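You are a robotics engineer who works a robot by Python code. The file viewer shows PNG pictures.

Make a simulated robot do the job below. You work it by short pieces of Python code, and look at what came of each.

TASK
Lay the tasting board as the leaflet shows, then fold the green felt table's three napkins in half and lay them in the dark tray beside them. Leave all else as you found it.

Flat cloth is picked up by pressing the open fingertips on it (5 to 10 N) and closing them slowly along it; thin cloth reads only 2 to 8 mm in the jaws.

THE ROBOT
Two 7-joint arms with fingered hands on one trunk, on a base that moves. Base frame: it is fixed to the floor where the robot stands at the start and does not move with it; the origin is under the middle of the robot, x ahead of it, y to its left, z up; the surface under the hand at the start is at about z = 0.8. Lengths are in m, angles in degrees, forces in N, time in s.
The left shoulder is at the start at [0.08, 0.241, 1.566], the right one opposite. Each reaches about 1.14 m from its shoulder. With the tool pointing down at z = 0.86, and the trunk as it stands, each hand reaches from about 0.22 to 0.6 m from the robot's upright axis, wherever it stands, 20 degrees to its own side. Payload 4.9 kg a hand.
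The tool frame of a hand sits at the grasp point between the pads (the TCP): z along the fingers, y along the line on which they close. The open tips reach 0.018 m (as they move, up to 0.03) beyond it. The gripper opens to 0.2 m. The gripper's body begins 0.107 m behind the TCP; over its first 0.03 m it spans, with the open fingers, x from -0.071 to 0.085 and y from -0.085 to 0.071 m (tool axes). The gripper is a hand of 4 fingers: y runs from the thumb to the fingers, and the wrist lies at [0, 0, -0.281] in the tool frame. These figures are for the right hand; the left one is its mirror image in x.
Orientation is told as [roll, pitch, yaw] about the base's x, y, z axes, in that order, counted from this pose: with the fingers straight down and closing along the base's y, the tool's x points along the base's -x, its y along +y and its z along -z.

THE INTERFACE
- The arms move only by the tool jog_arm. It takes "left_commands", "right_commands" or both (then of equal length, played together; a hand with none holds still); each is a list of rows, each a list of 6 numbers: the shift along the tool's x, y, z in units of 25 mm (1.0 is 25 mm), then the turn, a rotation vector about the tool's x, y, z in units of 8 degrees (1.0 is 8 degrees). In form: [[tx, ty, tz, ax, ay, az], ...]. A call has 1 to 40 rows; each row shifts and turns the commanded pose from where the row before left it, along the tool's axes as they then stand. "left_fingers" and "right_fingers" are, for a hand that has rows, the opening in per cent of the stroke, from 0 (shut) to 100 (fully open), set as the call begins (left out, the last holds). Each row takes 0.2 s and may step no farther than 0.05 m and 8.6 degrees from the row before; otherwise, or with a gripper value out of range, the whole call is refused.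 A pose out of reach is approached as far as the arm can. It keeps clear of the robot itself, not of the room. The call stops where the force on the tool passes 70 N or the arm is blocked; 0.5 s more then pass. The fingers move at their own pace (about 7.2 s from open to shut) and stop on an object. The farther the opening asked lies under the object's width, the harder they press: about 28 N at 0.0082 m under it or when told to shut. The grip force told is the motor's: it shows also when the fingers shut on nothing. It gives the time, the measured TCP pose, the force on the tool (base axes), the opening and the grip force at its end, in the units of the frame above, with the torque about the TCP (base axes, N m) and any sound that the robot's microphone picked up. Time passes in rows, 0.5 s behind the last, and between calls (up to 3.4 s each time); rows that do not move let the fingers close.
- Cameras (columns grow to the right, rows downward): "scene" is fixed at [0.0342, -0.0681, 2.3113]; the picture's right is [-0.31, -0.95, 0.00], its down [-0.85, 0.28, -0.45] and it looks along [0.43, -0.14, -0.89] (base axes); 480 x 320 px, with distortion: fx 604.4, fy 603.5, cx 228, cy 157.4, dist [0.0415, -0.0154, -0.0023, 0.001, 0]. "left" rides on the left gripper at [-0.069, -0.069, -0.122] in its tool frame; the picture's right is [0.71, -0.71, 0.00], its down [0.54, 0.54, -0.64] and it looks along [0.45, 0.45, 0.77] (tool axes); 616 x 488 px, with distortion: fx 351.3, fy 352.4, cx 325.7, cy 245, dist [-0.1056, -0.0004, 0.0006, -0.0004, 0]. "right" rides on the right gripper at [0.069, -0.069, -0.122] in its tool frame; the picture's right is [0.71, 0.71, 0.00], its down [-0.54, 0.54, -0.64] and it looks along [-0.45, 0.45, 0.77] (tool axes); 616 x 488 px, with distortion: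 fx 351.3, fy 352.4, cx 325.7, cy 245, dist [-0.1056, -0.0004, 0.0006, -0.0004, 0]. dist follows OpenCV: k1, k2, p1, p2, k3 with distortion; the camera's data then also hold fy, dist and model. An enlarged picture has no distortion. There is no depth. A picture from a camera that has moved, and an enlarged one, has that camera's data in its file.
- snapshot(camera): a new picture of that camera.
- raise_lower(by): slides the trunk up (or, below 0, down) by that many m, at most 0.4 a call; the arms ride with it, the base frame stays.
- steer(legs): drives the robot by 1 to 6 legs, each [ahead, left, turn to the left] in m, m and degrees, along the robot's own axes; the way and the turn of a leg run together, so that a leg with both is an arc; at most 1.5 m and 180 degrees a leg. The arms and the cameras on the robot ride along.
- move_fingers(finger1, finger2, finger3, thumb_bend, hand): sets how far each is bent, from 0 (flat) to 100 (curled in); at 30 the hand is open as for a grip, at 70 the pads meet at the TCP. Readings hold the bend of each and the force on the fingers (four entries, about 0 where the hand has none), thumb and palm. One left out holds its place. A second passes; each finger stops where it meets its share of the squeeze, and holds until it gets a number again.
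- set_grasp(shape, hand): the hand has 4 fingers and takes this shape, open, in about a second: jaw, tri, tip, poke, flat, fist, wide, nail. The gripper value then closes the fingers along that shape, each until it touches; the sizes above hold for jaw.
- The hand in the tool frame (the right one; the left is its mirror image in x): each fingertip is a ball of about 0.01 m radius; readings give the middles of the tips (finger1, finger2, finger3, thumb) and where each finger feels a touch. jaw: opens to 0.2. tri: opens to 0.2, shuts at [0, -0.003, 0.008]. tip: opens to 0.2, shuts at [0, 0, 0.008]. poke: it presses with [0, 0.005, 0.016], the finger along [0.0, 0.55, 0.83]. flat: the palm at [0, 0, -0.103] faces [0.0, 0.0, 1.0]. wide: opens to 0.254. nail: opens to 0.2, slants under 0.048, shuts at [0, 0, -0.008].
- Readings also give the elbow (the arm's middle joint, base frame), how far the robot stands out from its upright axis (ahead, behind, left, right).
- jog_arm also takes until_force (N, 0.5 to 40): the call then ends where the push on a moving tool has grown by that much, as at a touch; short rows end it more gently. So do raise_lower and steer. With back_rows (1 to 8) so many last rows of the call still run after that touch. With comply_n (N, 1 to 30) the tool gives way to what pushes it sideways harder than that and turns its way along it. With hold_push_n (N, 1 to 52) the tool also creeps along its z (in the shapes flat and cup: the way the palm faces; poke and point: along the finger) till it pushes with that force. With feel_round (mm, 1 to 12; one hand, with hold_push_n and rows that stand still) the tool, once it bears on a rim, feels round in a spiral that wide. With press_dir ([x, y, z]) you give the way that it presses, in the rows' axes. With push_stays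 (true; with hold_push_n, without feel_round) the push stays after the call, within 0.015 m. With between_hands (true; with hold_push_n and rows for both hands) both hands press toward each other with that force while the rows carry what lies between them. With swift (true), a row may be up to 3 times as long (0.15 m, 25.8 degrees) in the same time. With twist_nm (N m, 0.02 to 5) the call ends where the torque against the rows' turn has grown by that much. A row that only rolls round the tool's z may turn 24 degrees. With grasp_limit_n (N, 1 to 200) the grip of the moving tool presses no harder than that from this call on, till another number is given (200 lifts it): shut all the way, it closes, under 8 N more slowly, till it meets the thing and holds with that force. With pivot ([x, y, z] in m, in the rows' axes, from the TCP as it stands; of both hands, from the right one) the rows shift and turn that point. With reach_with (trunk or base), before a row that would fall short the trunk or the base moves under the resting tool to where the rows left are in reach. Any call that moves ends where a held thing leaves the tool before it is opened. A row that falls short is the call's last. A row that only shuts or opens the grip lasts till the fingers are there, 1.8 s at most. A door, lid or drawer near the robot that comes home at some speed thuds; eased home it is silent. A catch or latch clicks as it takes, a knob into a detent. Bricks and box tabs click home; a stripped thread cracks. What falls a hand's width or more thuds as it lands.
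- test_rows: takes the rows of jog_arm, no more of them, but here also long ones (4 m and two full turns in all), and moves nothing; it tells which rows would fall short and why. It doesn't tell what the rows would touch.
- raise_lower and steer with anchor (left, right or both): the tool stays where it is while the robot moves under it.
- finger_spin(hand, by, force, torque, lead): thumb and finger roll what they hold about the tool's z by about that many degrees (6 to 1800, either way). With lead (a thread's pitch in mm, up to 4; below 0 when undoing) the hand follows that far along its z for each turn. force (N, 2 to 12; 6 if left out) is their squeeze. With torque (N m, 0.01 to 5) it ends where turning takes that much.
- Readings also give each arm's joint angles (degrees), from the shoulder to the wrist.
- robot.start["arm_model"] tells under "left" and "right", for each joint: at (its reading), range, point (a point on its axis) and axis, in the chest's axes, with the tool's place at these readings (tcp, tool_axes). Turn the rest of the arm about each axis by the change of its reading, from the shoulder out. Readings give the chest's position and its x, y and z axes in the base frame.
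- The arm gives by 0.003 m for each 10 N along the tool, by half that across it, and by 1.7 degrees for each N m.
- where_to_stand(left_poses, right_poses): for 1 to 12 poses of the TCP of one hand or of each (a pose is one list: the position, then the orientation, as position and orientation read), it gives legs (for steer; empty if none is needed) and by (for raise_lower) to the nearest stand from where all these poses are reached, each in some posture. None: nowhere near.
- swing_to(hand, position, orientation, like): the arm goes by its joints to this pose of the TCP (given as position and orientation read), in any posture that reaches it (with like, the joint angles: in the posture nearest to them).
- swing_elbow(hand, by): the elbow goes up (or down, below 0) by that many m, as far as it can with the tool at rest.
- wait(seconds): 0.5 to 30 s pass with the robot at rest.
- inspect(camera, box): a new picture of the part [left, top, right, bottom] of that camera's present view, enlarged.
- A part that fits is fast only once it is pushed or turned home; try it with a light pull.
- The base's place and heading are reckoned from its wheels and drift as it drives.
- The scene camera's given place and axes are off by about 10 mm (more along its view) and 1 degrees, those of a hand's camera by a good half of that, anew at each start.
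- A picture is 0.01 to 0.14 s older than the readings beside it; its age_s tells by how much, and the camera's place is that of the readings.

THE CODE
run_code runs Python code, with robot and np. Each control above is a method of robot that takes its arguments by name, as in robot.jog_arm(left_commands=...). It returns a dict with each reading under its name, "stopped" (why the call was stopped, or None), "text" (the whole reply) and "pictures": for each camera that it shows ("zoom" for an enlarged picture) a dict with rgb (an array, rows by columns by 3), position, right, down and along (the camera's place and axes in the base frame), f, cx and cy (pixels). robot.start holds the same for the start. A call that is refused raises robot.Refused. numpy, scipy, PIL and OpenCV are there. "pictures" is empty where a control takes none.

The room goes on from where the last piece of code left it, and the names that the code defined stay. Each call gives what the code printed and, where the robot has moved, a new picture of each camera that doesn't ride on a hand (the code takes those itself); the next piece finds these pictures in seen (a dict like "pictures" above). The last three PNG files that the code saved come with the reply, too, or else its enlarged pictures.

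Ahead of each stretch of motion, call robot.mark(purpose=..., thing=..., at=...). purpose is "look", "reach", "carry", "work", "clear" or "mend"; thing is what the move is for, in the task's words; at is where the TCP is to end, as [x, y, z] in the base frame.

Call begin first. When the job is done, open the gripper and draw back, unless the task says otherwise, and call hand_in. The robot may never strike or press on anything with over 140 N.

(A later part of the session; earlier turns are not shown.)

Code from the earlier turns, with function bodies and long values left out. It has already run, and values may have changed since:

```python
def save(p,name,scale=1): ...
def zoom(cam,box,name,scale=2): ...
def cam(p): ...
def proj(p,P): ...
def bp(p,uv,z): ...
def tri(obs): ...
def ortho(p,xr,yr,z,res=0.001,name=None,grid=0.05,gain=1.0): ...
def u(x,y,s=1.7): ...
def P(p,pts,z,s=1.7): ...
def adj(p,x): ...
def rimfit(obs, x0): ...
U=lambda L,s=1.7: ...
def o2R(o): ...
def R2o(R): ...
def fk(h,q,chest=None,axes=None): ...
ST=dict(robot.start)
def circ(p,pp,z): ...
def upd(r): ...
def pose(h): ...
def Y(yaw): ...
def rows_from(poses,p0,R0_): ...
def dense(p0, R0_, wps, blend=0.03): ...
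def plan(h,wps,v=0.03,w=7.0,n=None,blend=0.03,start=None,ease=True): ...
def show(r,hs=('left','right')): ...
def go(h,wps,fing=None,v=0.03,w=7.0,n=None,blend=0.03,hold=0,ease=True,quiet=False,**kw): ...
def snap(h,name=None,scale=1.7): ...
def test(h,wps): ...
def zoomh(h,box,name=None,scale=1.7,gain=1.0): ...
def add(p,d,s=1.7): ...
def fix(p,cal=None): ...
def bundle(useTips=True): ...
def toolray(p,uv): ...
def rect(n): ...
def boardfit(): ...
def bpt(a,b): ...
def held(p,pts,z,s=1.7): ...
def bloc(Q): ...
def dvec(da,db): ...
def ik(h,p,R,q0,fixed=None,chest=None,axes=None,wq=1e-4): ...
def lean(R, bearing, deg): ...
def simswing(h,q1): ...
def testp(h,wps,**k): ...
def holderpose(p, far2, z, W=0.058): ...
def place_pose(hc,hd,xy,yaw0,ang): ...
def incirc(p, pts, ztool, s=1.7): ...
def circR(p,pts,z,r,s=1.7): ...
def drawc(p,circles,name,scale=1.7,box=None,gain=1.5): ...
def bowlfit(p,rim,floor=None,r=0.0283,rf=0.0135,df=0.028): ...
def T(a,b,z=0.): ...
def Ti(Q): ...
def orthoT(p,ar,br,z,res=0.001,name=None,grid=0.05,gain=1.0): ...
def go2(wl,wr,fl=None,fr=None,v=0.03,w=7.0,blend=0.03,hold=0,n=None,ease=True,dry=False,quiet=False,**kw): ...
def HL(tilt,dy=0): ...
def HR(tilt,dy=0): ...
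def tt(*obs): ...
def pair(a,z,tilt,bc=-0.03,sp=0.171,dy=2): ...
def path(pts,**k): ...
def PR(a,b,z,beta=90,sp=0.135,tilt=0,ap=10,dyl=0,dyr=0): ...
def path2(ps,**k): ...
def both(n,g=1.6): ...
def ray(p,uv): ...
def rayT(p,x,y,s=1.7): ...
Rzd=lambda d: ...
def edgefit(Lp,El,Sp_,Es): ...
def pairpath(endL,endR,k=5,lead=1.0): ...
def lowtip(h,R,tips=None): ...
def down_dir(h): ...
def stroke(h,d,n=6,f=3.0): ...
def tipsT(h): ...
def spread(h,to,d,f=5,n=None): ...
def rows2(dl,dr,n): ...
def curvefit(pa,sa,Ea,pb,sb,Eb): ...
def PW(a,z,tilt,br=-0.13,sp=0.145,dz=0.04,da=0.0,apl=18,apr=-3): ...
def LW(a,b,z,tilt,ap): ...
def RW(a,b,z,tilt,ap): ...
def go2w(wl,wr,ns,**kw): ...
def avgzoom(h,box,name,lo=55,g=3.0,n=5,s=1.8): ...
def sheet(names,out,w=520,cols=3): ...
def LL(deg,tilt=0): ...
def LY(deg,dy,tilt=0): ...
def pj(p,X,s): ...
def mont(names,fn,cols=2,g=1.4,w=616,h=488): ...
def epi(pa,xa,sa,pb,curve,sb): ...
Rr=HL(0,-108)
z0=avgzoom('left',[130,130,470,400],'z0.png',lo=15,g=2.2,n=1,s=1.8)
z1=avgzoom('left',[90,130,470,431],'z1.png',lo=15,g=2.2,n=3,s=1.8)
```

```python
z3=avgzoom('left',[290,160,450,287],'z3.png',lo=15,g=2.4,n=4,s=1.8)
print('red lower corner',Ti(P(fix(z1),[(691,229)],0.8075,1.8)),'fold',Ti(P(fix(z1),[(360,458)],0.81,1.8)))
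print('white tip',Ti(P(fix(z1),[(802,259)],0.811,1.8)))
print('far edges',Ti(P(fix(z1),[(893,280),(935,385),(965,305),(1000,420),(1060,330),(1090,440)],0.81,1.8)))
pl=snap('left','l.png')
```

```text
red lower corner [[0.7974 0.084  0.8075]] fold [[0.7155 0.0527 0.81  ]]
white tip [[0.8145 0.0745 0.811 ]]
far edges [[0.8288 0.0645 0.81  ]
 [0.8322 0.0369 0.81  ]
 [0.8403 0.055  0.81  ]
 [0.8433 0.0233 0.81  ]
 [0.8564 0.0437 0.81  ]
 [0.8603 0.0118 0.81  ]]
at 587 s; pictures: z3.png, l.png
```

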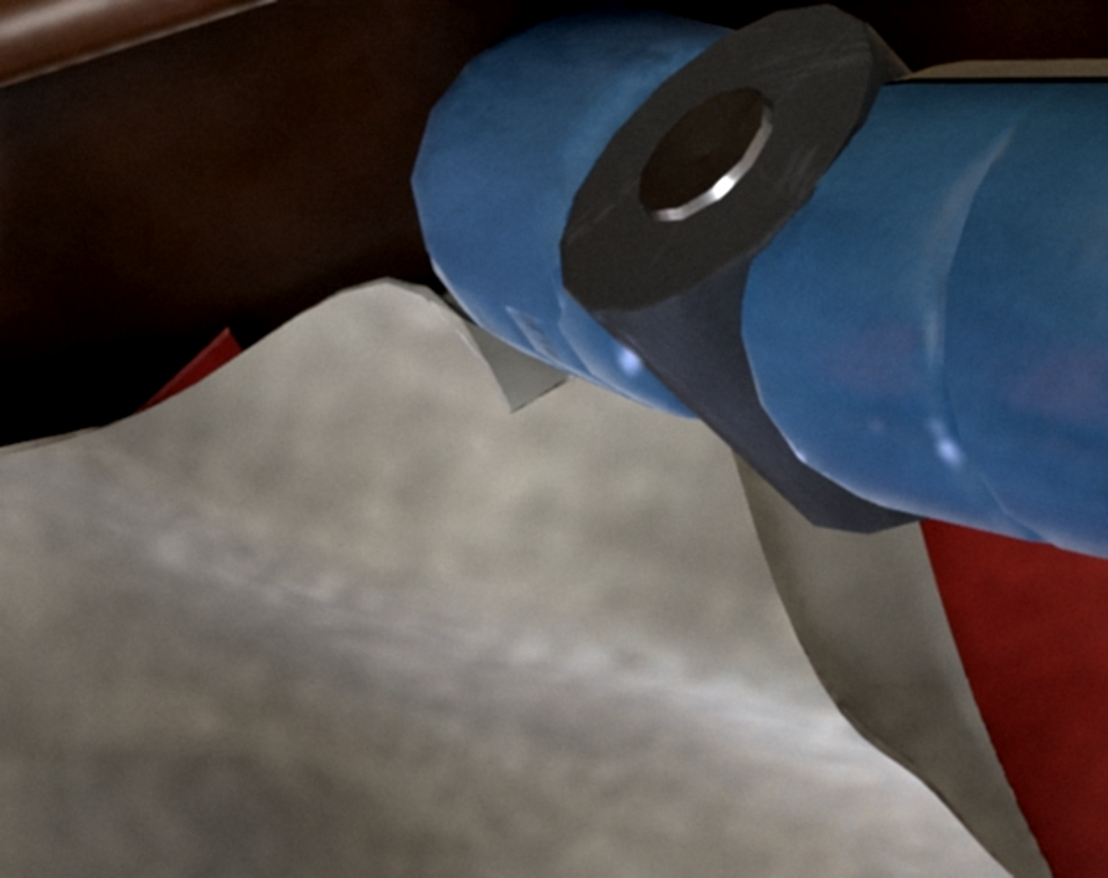

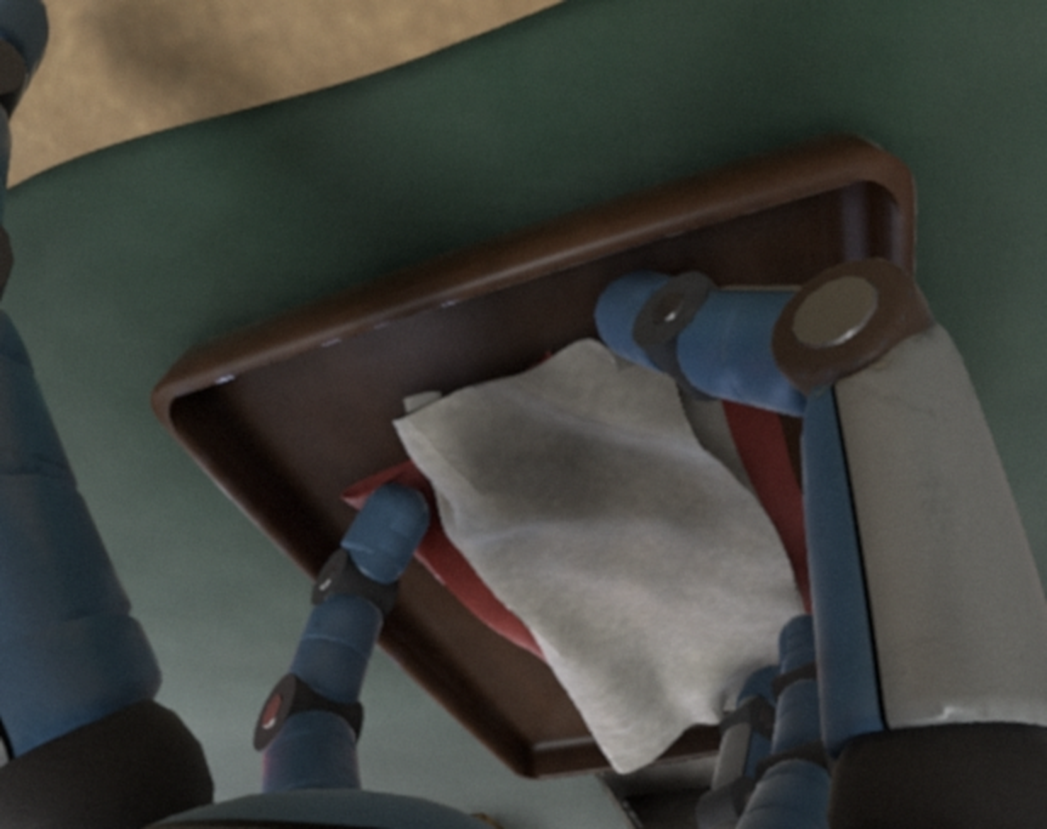

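```python
p,R=pose('left'); tip2=p+R@np.array(ST['left_fingertips'][1])
Rr2=lean(Rr,10.2+27,10)
p2=tip2-Rr2@np.array(ST['left_fingertips'][1])+np.array([0,0,-0.001])
go('left',[(p2,Rr2)],n=3,quiet=True)
print(tipsT('left'),ST['left_ft_force'])
stroke('left',(0.027,0.009),n=6,f=3.0)
print(tipsT('left'),ST['left_ft_force'])
z1=avgzoom('left',[90,130,470,431],'z1.png',lo=15,g=2.2,n=1,s=1.8)
z1=avgzoom('left',[90,130,470,431],'z1.png',lo=15,g=2.2,n=3,s=1.8)
z2=avgzoom('scene',[20,150,90,220],'z2.png',lo=10,g=1.6,n=5,s=2.2)
```

```text
[[ 0.7245  0.1959  0.8442]
 [ 0.7306  0.042   0.8166]
 [ 0.851  -0.0524  0.8441]
 [ 0.8207  0.0886  0.8324]] [0.1, 1.1, 7.0]
left None [[0.7549 0.0506 0.8166]] [-1.6, 1.2, 1.9]
[[ 0.7511  0.205   0.8463]
 [ 0.7549  0.0506  0.8166]
 [ 0.8771 -0.0436  0.8458]
 [ 0.8472  0.0976  0.8345]] [-1.6, 1.2, 1.9]
at 590 s; pictures: scene, z1.png, z2.png
```

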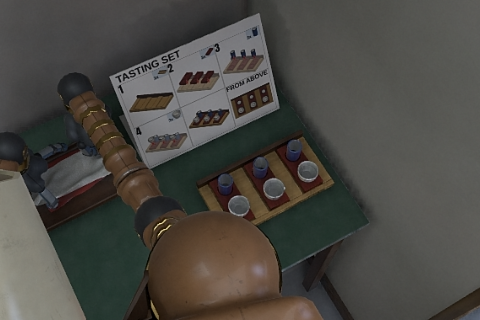

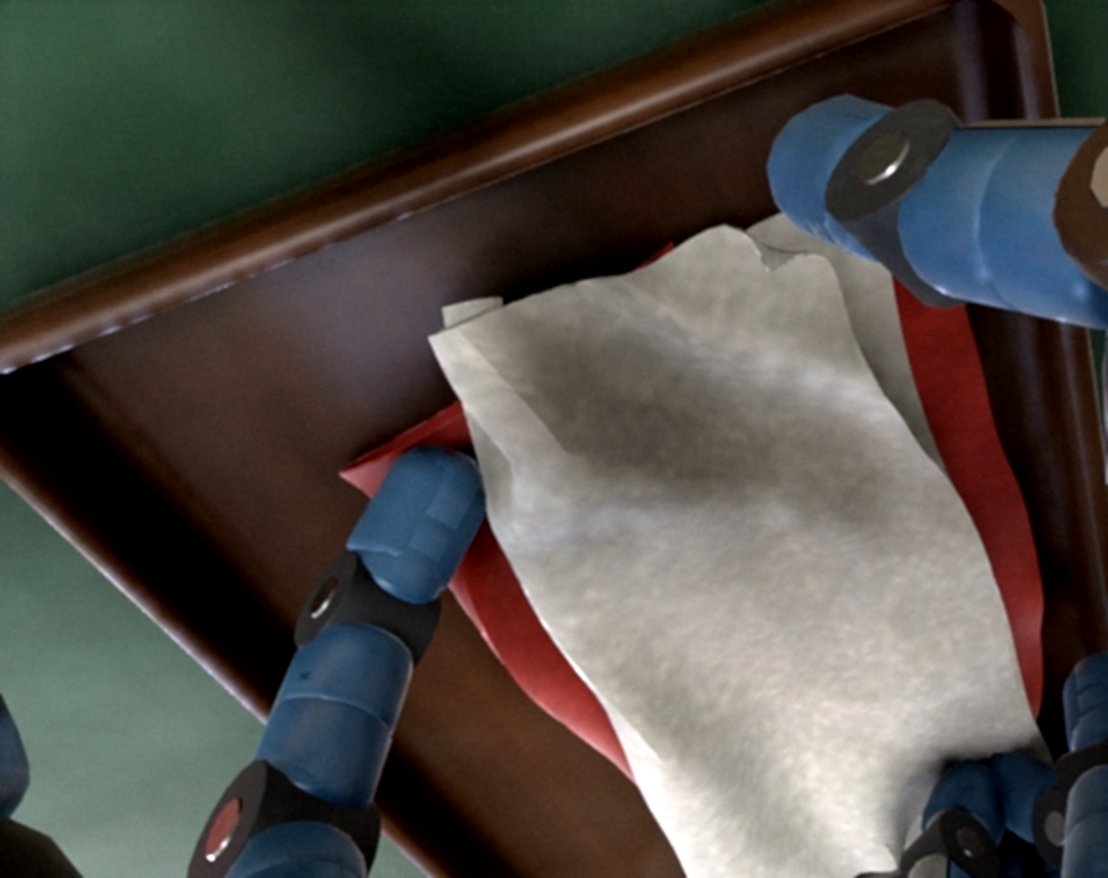

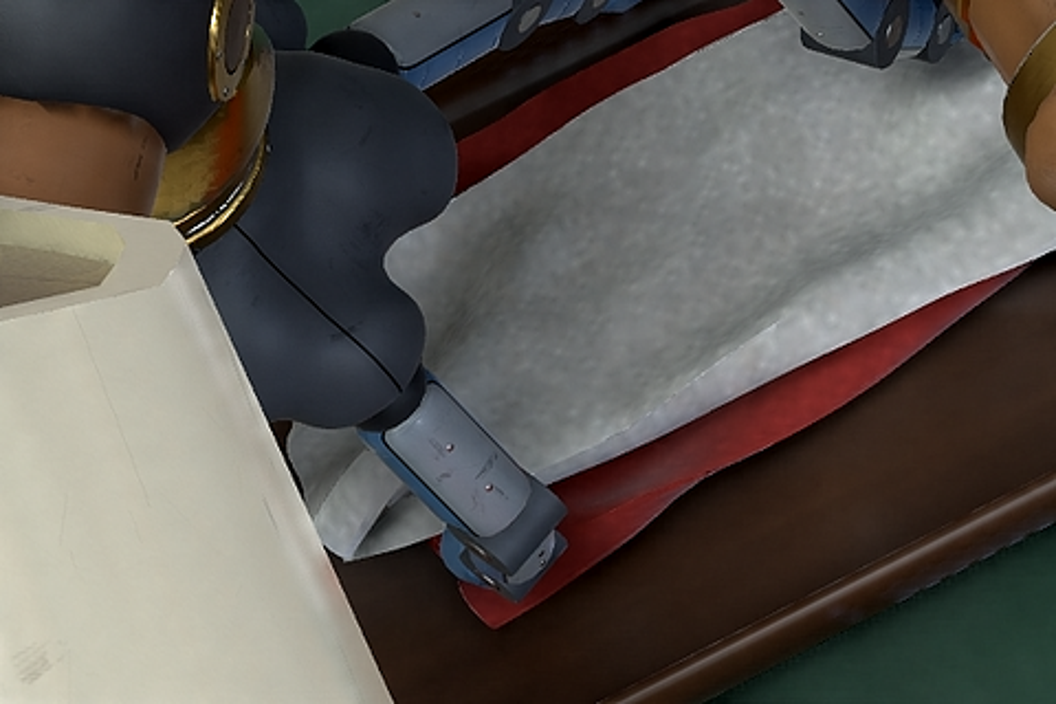

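```python
print('red lower',Ti(P(fix(z1),[(670,243),(635,270),(458,402)],0.8075,1.8)),'fold',Ti(P(fix(z1),[(339,474)],0.81,1.8)))
print('white tip',Ti(P(fix(z1),[(770,270),(800,254),(828,260),(745,230)],0.812,1.8)))
print('far edges',Ti(P(fix(z1),[(845,310),(893,290),(968,312),(1000,450)],0.81,1.8)))
z3=avgzoom('left',[290,170,420,273],'z3.png',lo=15,g=2.4,n=4,s=1.8)
z4=avgzoom('left',[190,220,290,299],'z4.png',lo=15,g=2.4,n=4,s=1.8)
```

```text
red lower [[0.8181 0.084  0.8075]
 [0.8098 0.081  0.8075]
 [0.7656 0.0658 0.8075]] fold [[0.7364 0.0603 0.81  ]]
white tip [[0.8343 0.0737 0.812 ]
 [0.8407 0.0749 0.812 ]
 [0.8454 0.0716 0.812 ]
 [0.8323 0.0837 0.812 ]]
far edges [[0.8461 0.0579 0.81  ]
 [0.8564 0.0587 0.81  ]
 [0.8702 0.0474 0.81  ]
 [0.8713 0.007  0.81  ]]
at 590 s; pictures: z3.png, z4.png
```

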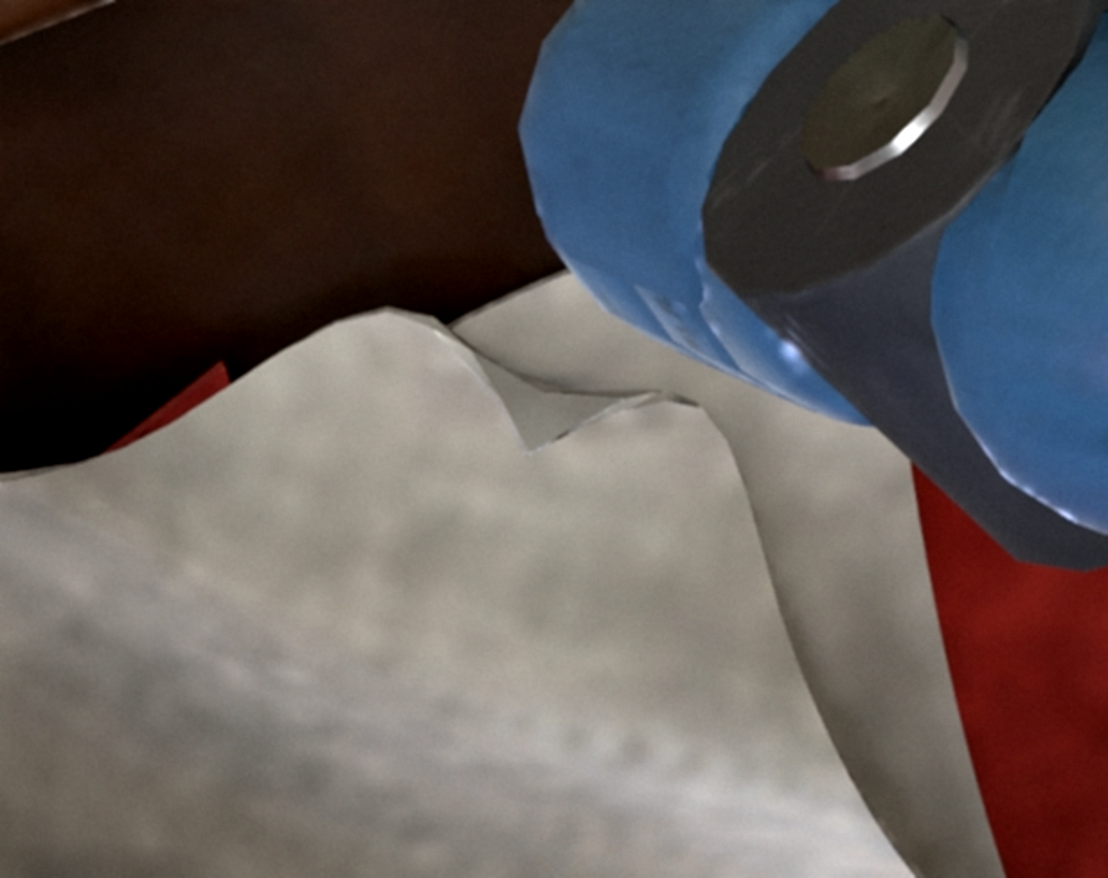

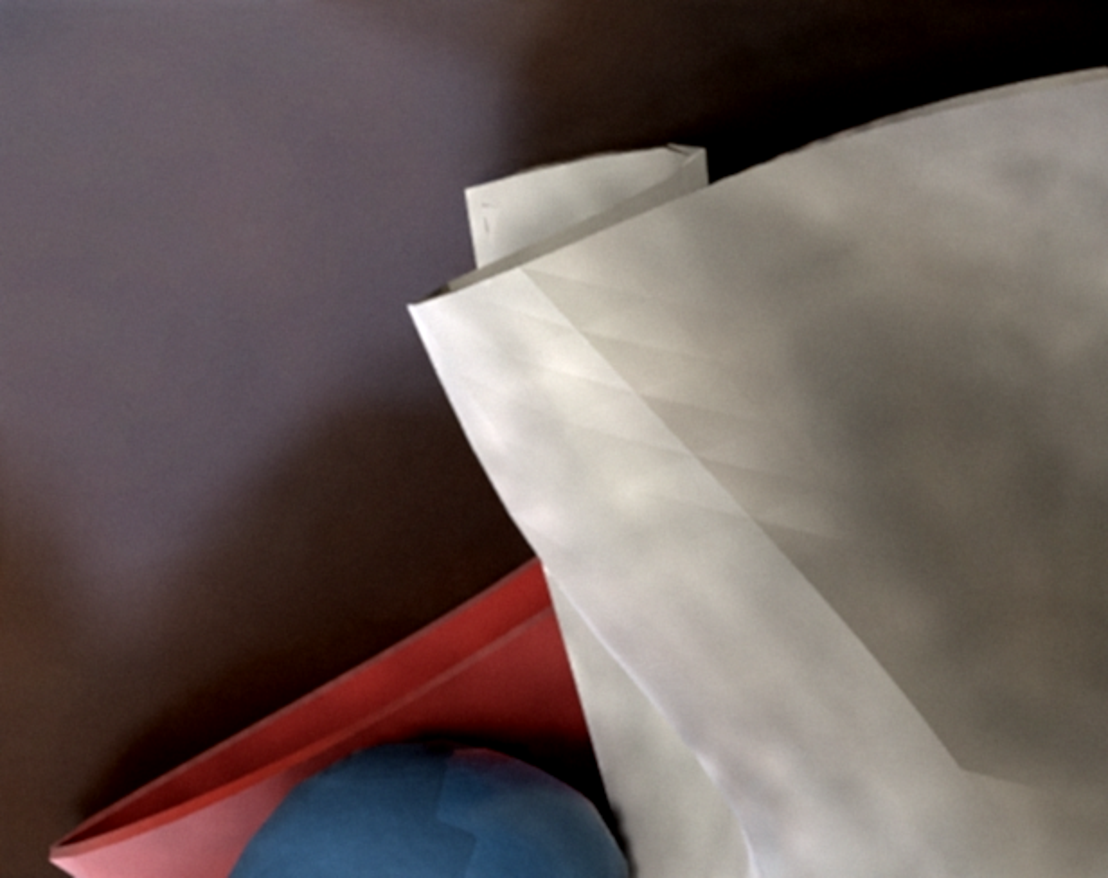

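```python
robot.mark(purpose='mend',thing='red napkin',at=[float(x) for x in T(0.7845,0.063,0.824)])
go('left',[(T(0.805,0.075,0.852),lean(Rr,37.2,6)),(T(0.7845,0.063,0.852),Rr)],v=0.012,blend=0.008,quiet=True)
r=upd(robot.move_fingers(finger2=61,thumb_bend=62,hand='left'))
go('left',[(T(0.7845,0.063,0.829),Rr)],v=0.009,quiet=True)
print(tipsT('left'),ST['left_bend'],ST['left_ft_force'],ST['left_ft_torque'])
z0=avgzoom('left',[170,130,450,352],'z0.png',lo=15,g=2.2,n=1,s=1.8)
```

```text
[[ 0.7218  0.1877  0.8392]
 [ 0.755   0.0489  0.8211]
 [ 0.8481 -0.0607  0.8376]
 [ 0.8108  0.0779  0.8202]] [8.0, 61.0, 10.0, 62.0] [0.1, 1.7, 0.4] [-0.11, 0.19, 0.26]
at 594 s; pictures: scene, z0.png
```

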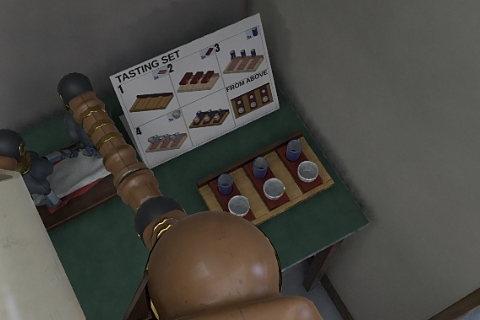

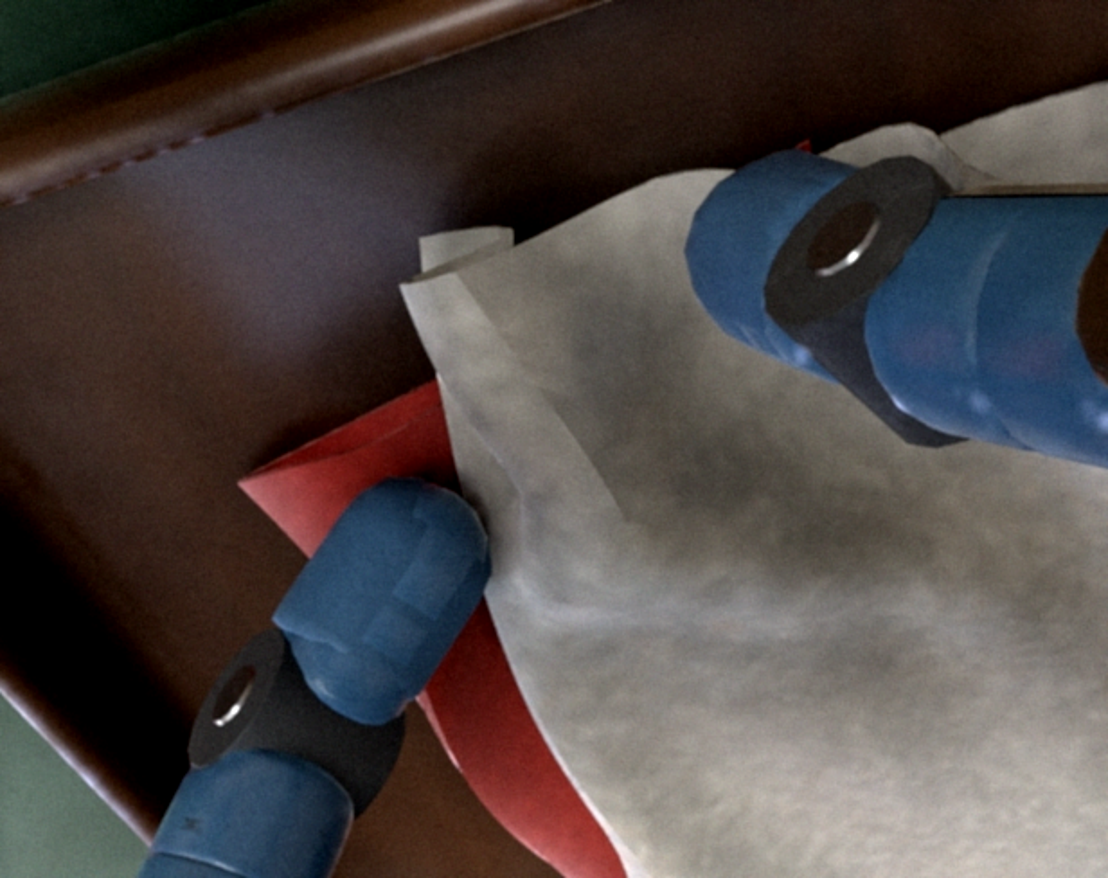

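```python
print(Ti(P(fix(z0),[(808,141)],0.8075,1.8)))
go('left',[(T(0.7842,0.0612,0.8195),Rr)],v=0.002,ease=False,until_force=11,quiet=True)
print(ST['stopped'],tipsT('left'),ST['left_ft_force'],ST['left_ft_torque'])
z0=avgzoom('left',[130,130,470,400],'z0.png',lo=15,g=2.2,n=1,s=1.8)
r=upd(robot.move_fingers(finger2=54,hand='left'))
print(tipsT('left'),ST['left_bend'],ST['left_ft_force'],ST['left_ft_torque'])
z1=avgzoom('left',[130,130,470,400],'z1.png',lo=15,g=2.2,n=1,s=1.8)
z1=avgzoom('left',[130,130,470,400],'z1.png',lo=15,g=2.2,n=3,s=1.8)
```

```text
[[0.8187 0.0849 0.8075]]
None [[ 0.7219  0.1846  0.8347]
 [ 0.7575  0.0457  0.8174]
 [ 0.8509 -0.0624  0.8345]
 [ 0.8118  0.074   0.8171]] [-0.4, 2.2, 9.5] [0.03, 0.2, 0.17]
[[ 0.723   0.1851  0.8341]
 [ 0.7467  0.0399  0.8171]
 [ 0.8503 -0.0629  0.8339]
 [ 0.812   0.0734  0.8173]] [8.0, 56.0, 10.0, 62.0] [2.8, 2.9, 6.8] [-0.12, 0.52, 0.2]
at 596 s; pictures: scene, z0.png, z1.png
```

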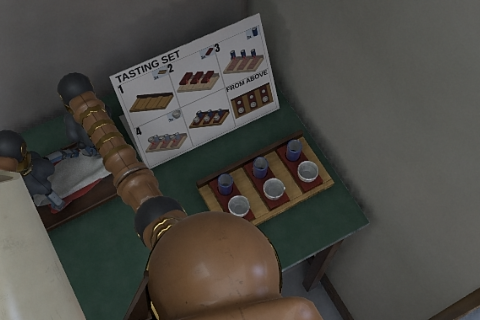

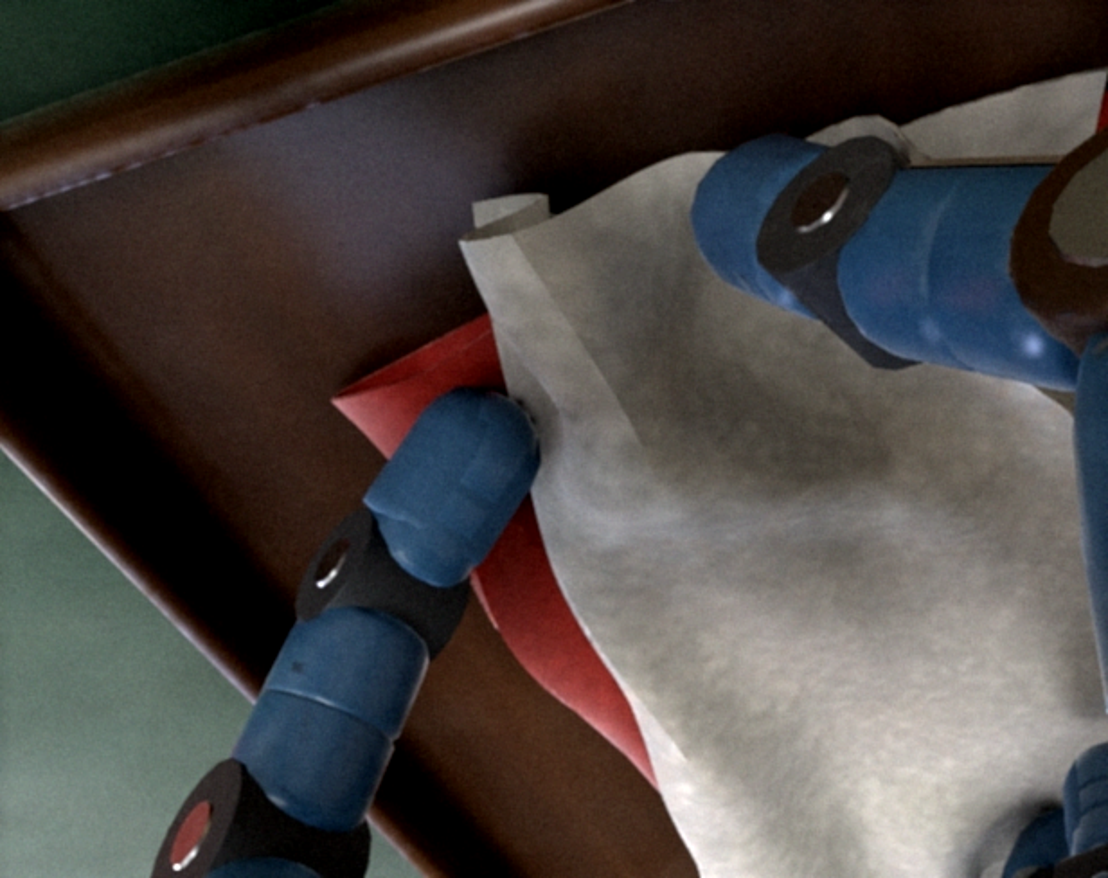

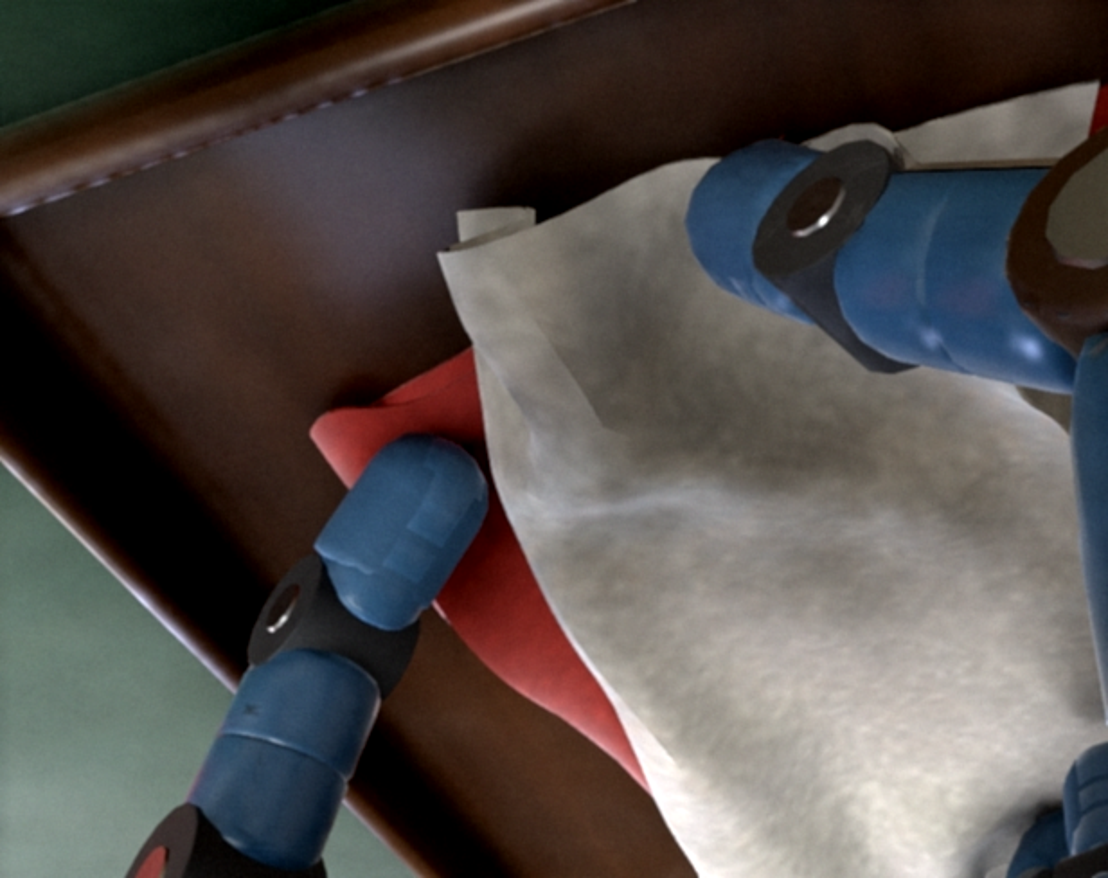

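```python
r=upd(robot.move_fingers(finger2=47,hand='left'))
print(tipsT('left'),ST['left_bend'],ST['left_ft_force'],ST['left_ft_torque'])
z1=avgzoom('left',[130,130,470,400],'z1.png',lo=15,g=2.2,n=1,s=1.8)
z1=avgzoom('left',[130,130,470,400],'z1.png',lo=15,g=2.2,n=3,s=1.8)
z2=avgzoom('scene',[20,150,90,220],'z2.png',lo=10,g=1.6,n=5,s=2.2)
```

```text
[[ 0.7229  0.1851  0.8342]
 [ 0.7304  0.0332  0.8174]
 [ 0.8497 -0.0631  0.834 ]
 [ 0.8116  0.0732  0.8172]] [8.0, 50.0, 10.0, 62.0] [2.5, 2.3, 6.9] [-0.2, 0.67, 0.18]
at 597 s; pictures: scene, z1.png, z2.png
```

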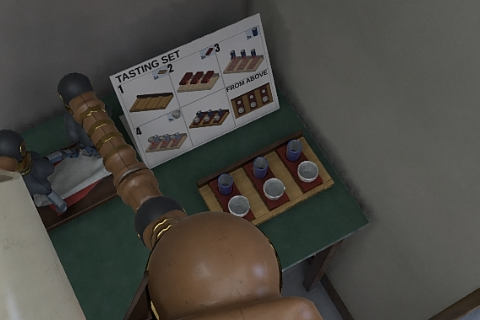

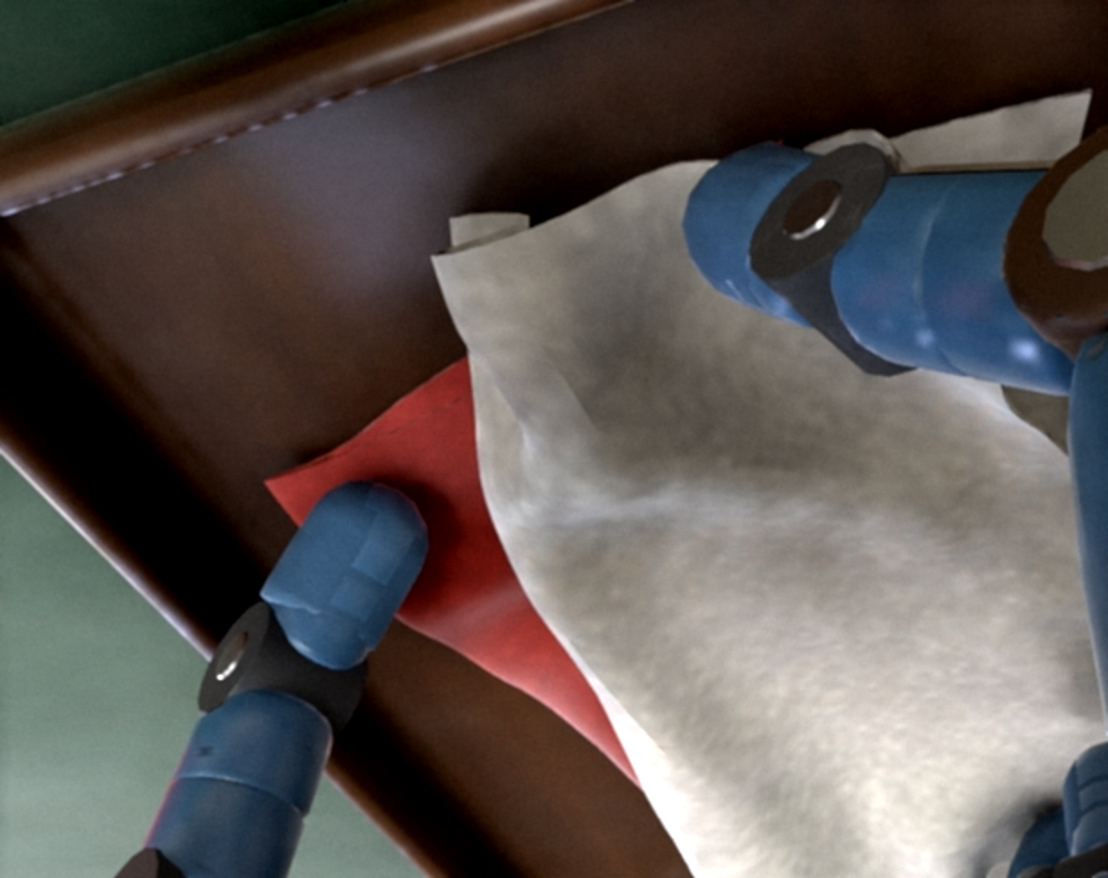

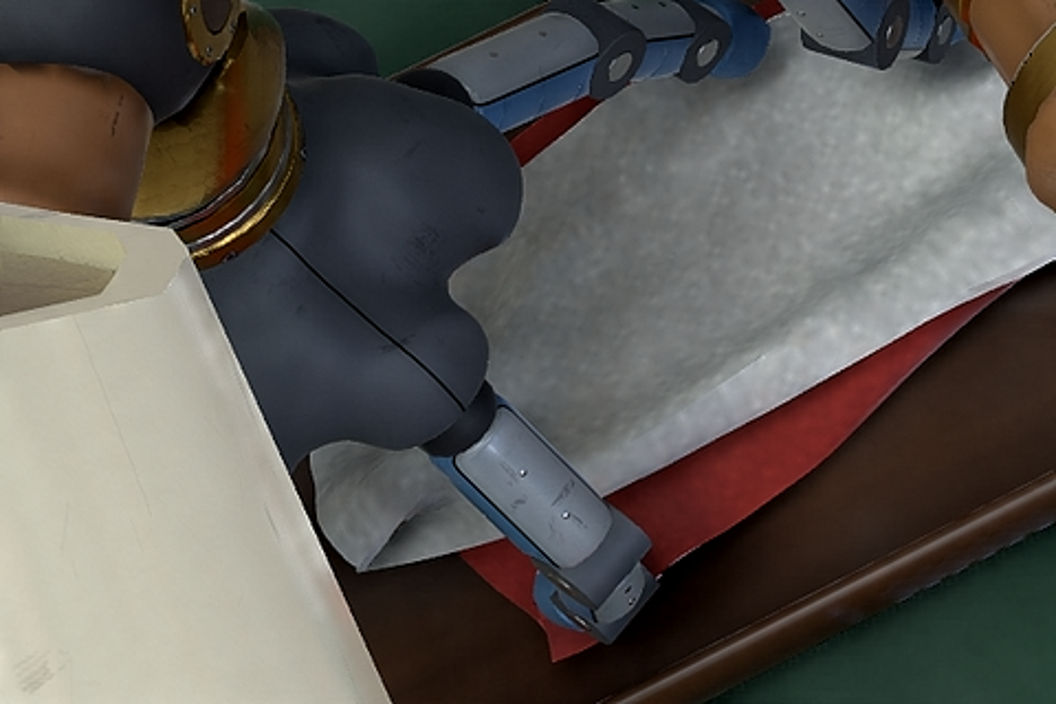

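```python
robot.mark(purpose='clear',thing='red and white napkins',at=[float(x) for x in T(0.79,0.13,0.92)])
pR=Ti(pose('right')[0])[0]
go2([(T(0.7842,0.0612,0.855),Rr),(T(0.79,0.13,0.92),HL(0,-85))],[(T(pR[0],pR[1],0.86),HR(0)),(T(0.835,-0.12,0.93),HR(0))],v=0.018,blend=0.02)
pl=snap('left','l.png'); pr=snap('right','r.png')
z2=avgzoom('scene',[20,135,105,220],'z2.png',lo=10,g=1.6,n=5,s=2.2)
```

```text
t 599.4 stopped None chest z 1.5376
left [0.7531, 0.2675, 0.9153] [0.0, 0.1, 150.4] F [0.5, 1.0, -1.4] w 0.1284 g 0.1 elbow [0.348, 0.372, 1.154]
   q [-4.8, 26.2, -21.1, 77.4, 9.3, -101.7, -103.9] ff [0.0, 0.0, 0.0, 0.0, 0.0, 0.1] tips [[-0.1393, -0.0005, -0.0102], [0.0005, 0.0661, 0.0085], [0.1394, -0.0008, -0.0096], [0.0001, -0.0304, 0.0077]]
right [0.8428, 0.0303, 0.93] [0.1, 0.0, -34.7] F [-1.7, 0.7, -1.3] w 0.0 g 2.9 elbow [0.44, -0.079, 1.159]
   q [4.8, 27.3, -10.5, 76.5, 5.0, -103.0, -39.5] ff [0.0, 0.0, 0.1, 0.0, 0.0, 0.0] tips [[0.0131, -0.0004, 0.0091], [-0.0006, 0.01, 0.0084], [-0.0132, 0.0001, 0.0091], [-0.0002, -0.0095, 0.0081]]
  + left joints allow a turn about the tool's z of [100.0, -320.0]
  + right joints allow a turn about the tool's z of [230.0, -160.0]
T [[0.7886 0.1299 0.9153]] [[ 0.8348 -0.1194  0.93  ]]
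at 599 s; pictures: scene, l.png, r.png, z2.png
```

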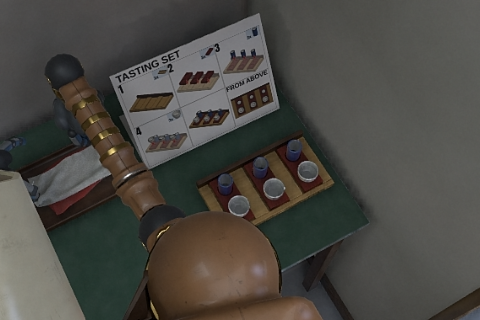

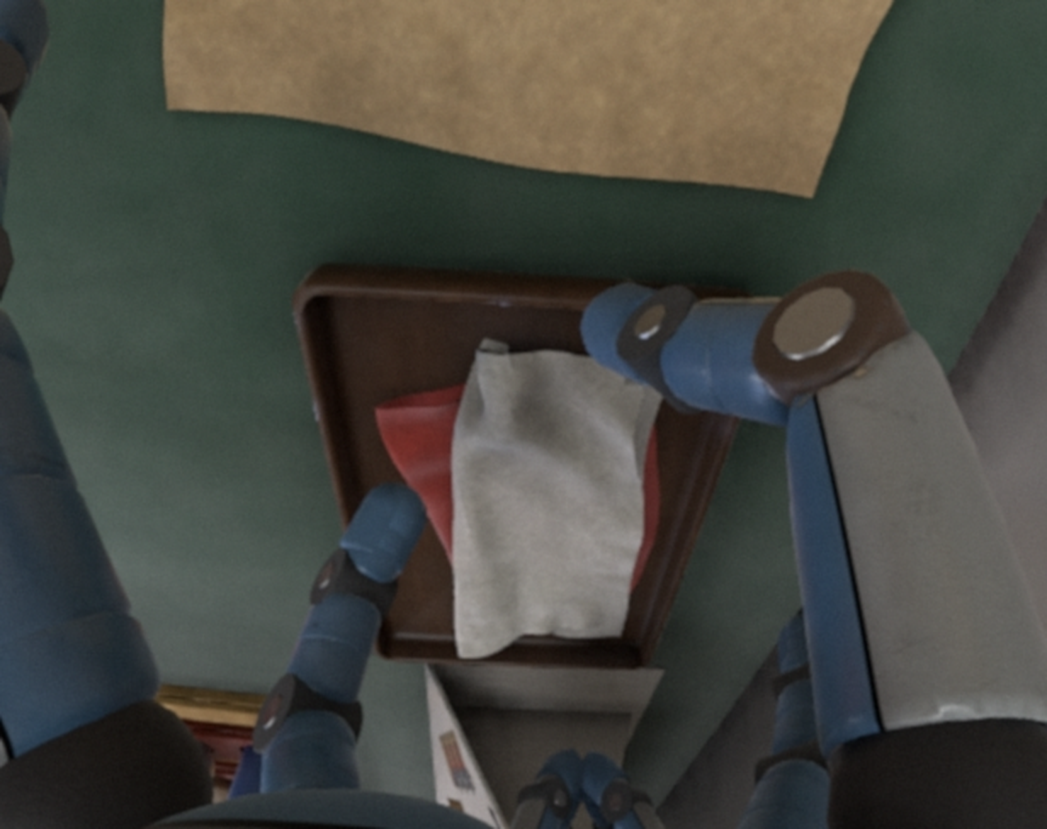

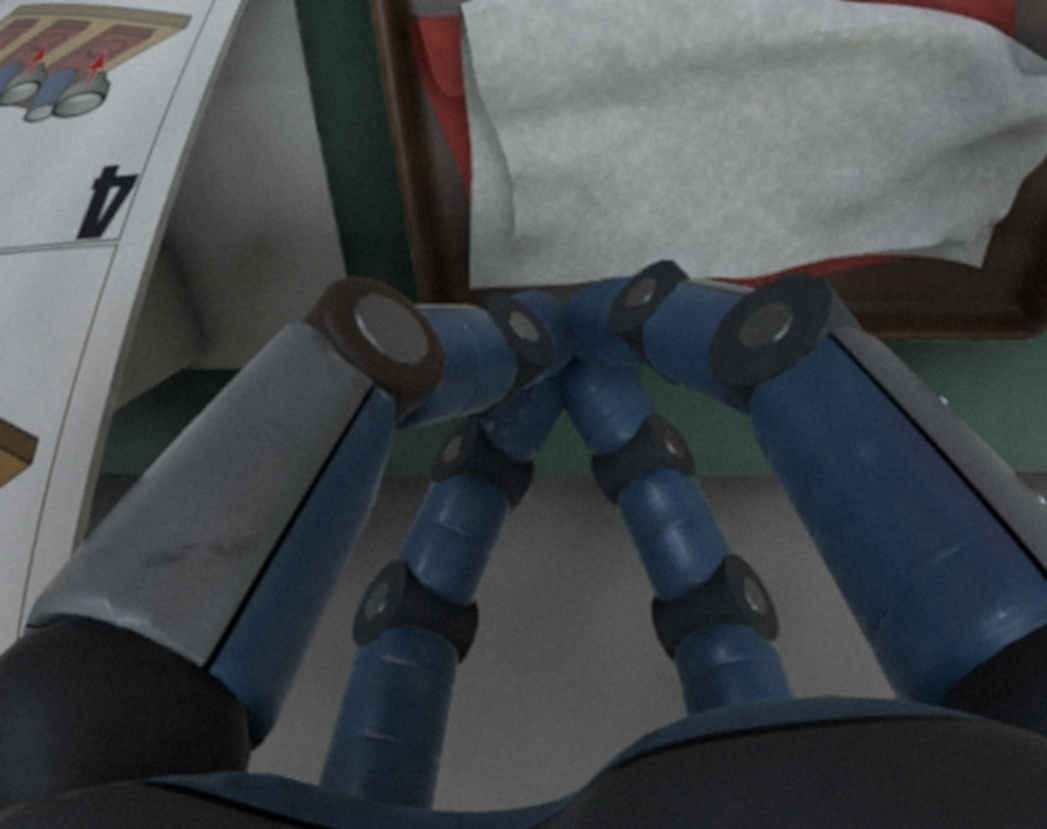

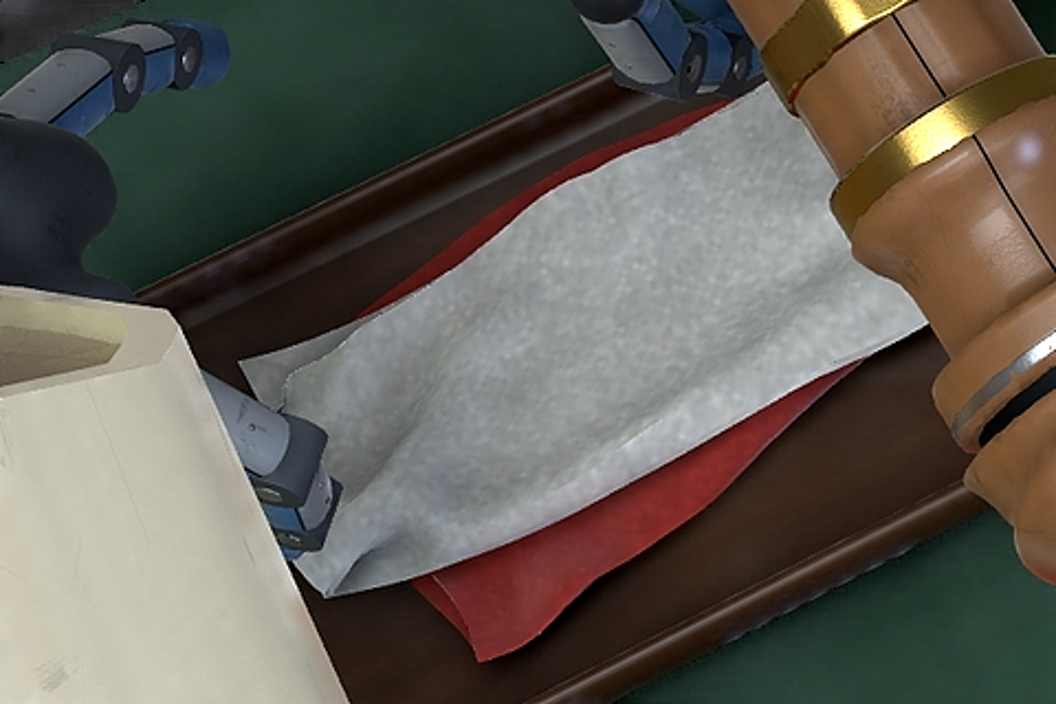

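```python
z3=avgzoom('left',[200,180,400,338],'z3.png',lo=15,g=2.4,n=4,s=1.8)
z4=avgzoom('right',[220,0,400,175],'z4.png',lo=15,g=2.4,n=4,s=1.8)
o=orthoT(z2,(0.68,0.92),(-0.19,0.14),0.812,res=0.0003,name='o.png',grid=0.02,gain=1.5)
```

```text
at 599 s; pictures: z3.png, z4.png, o.png
```

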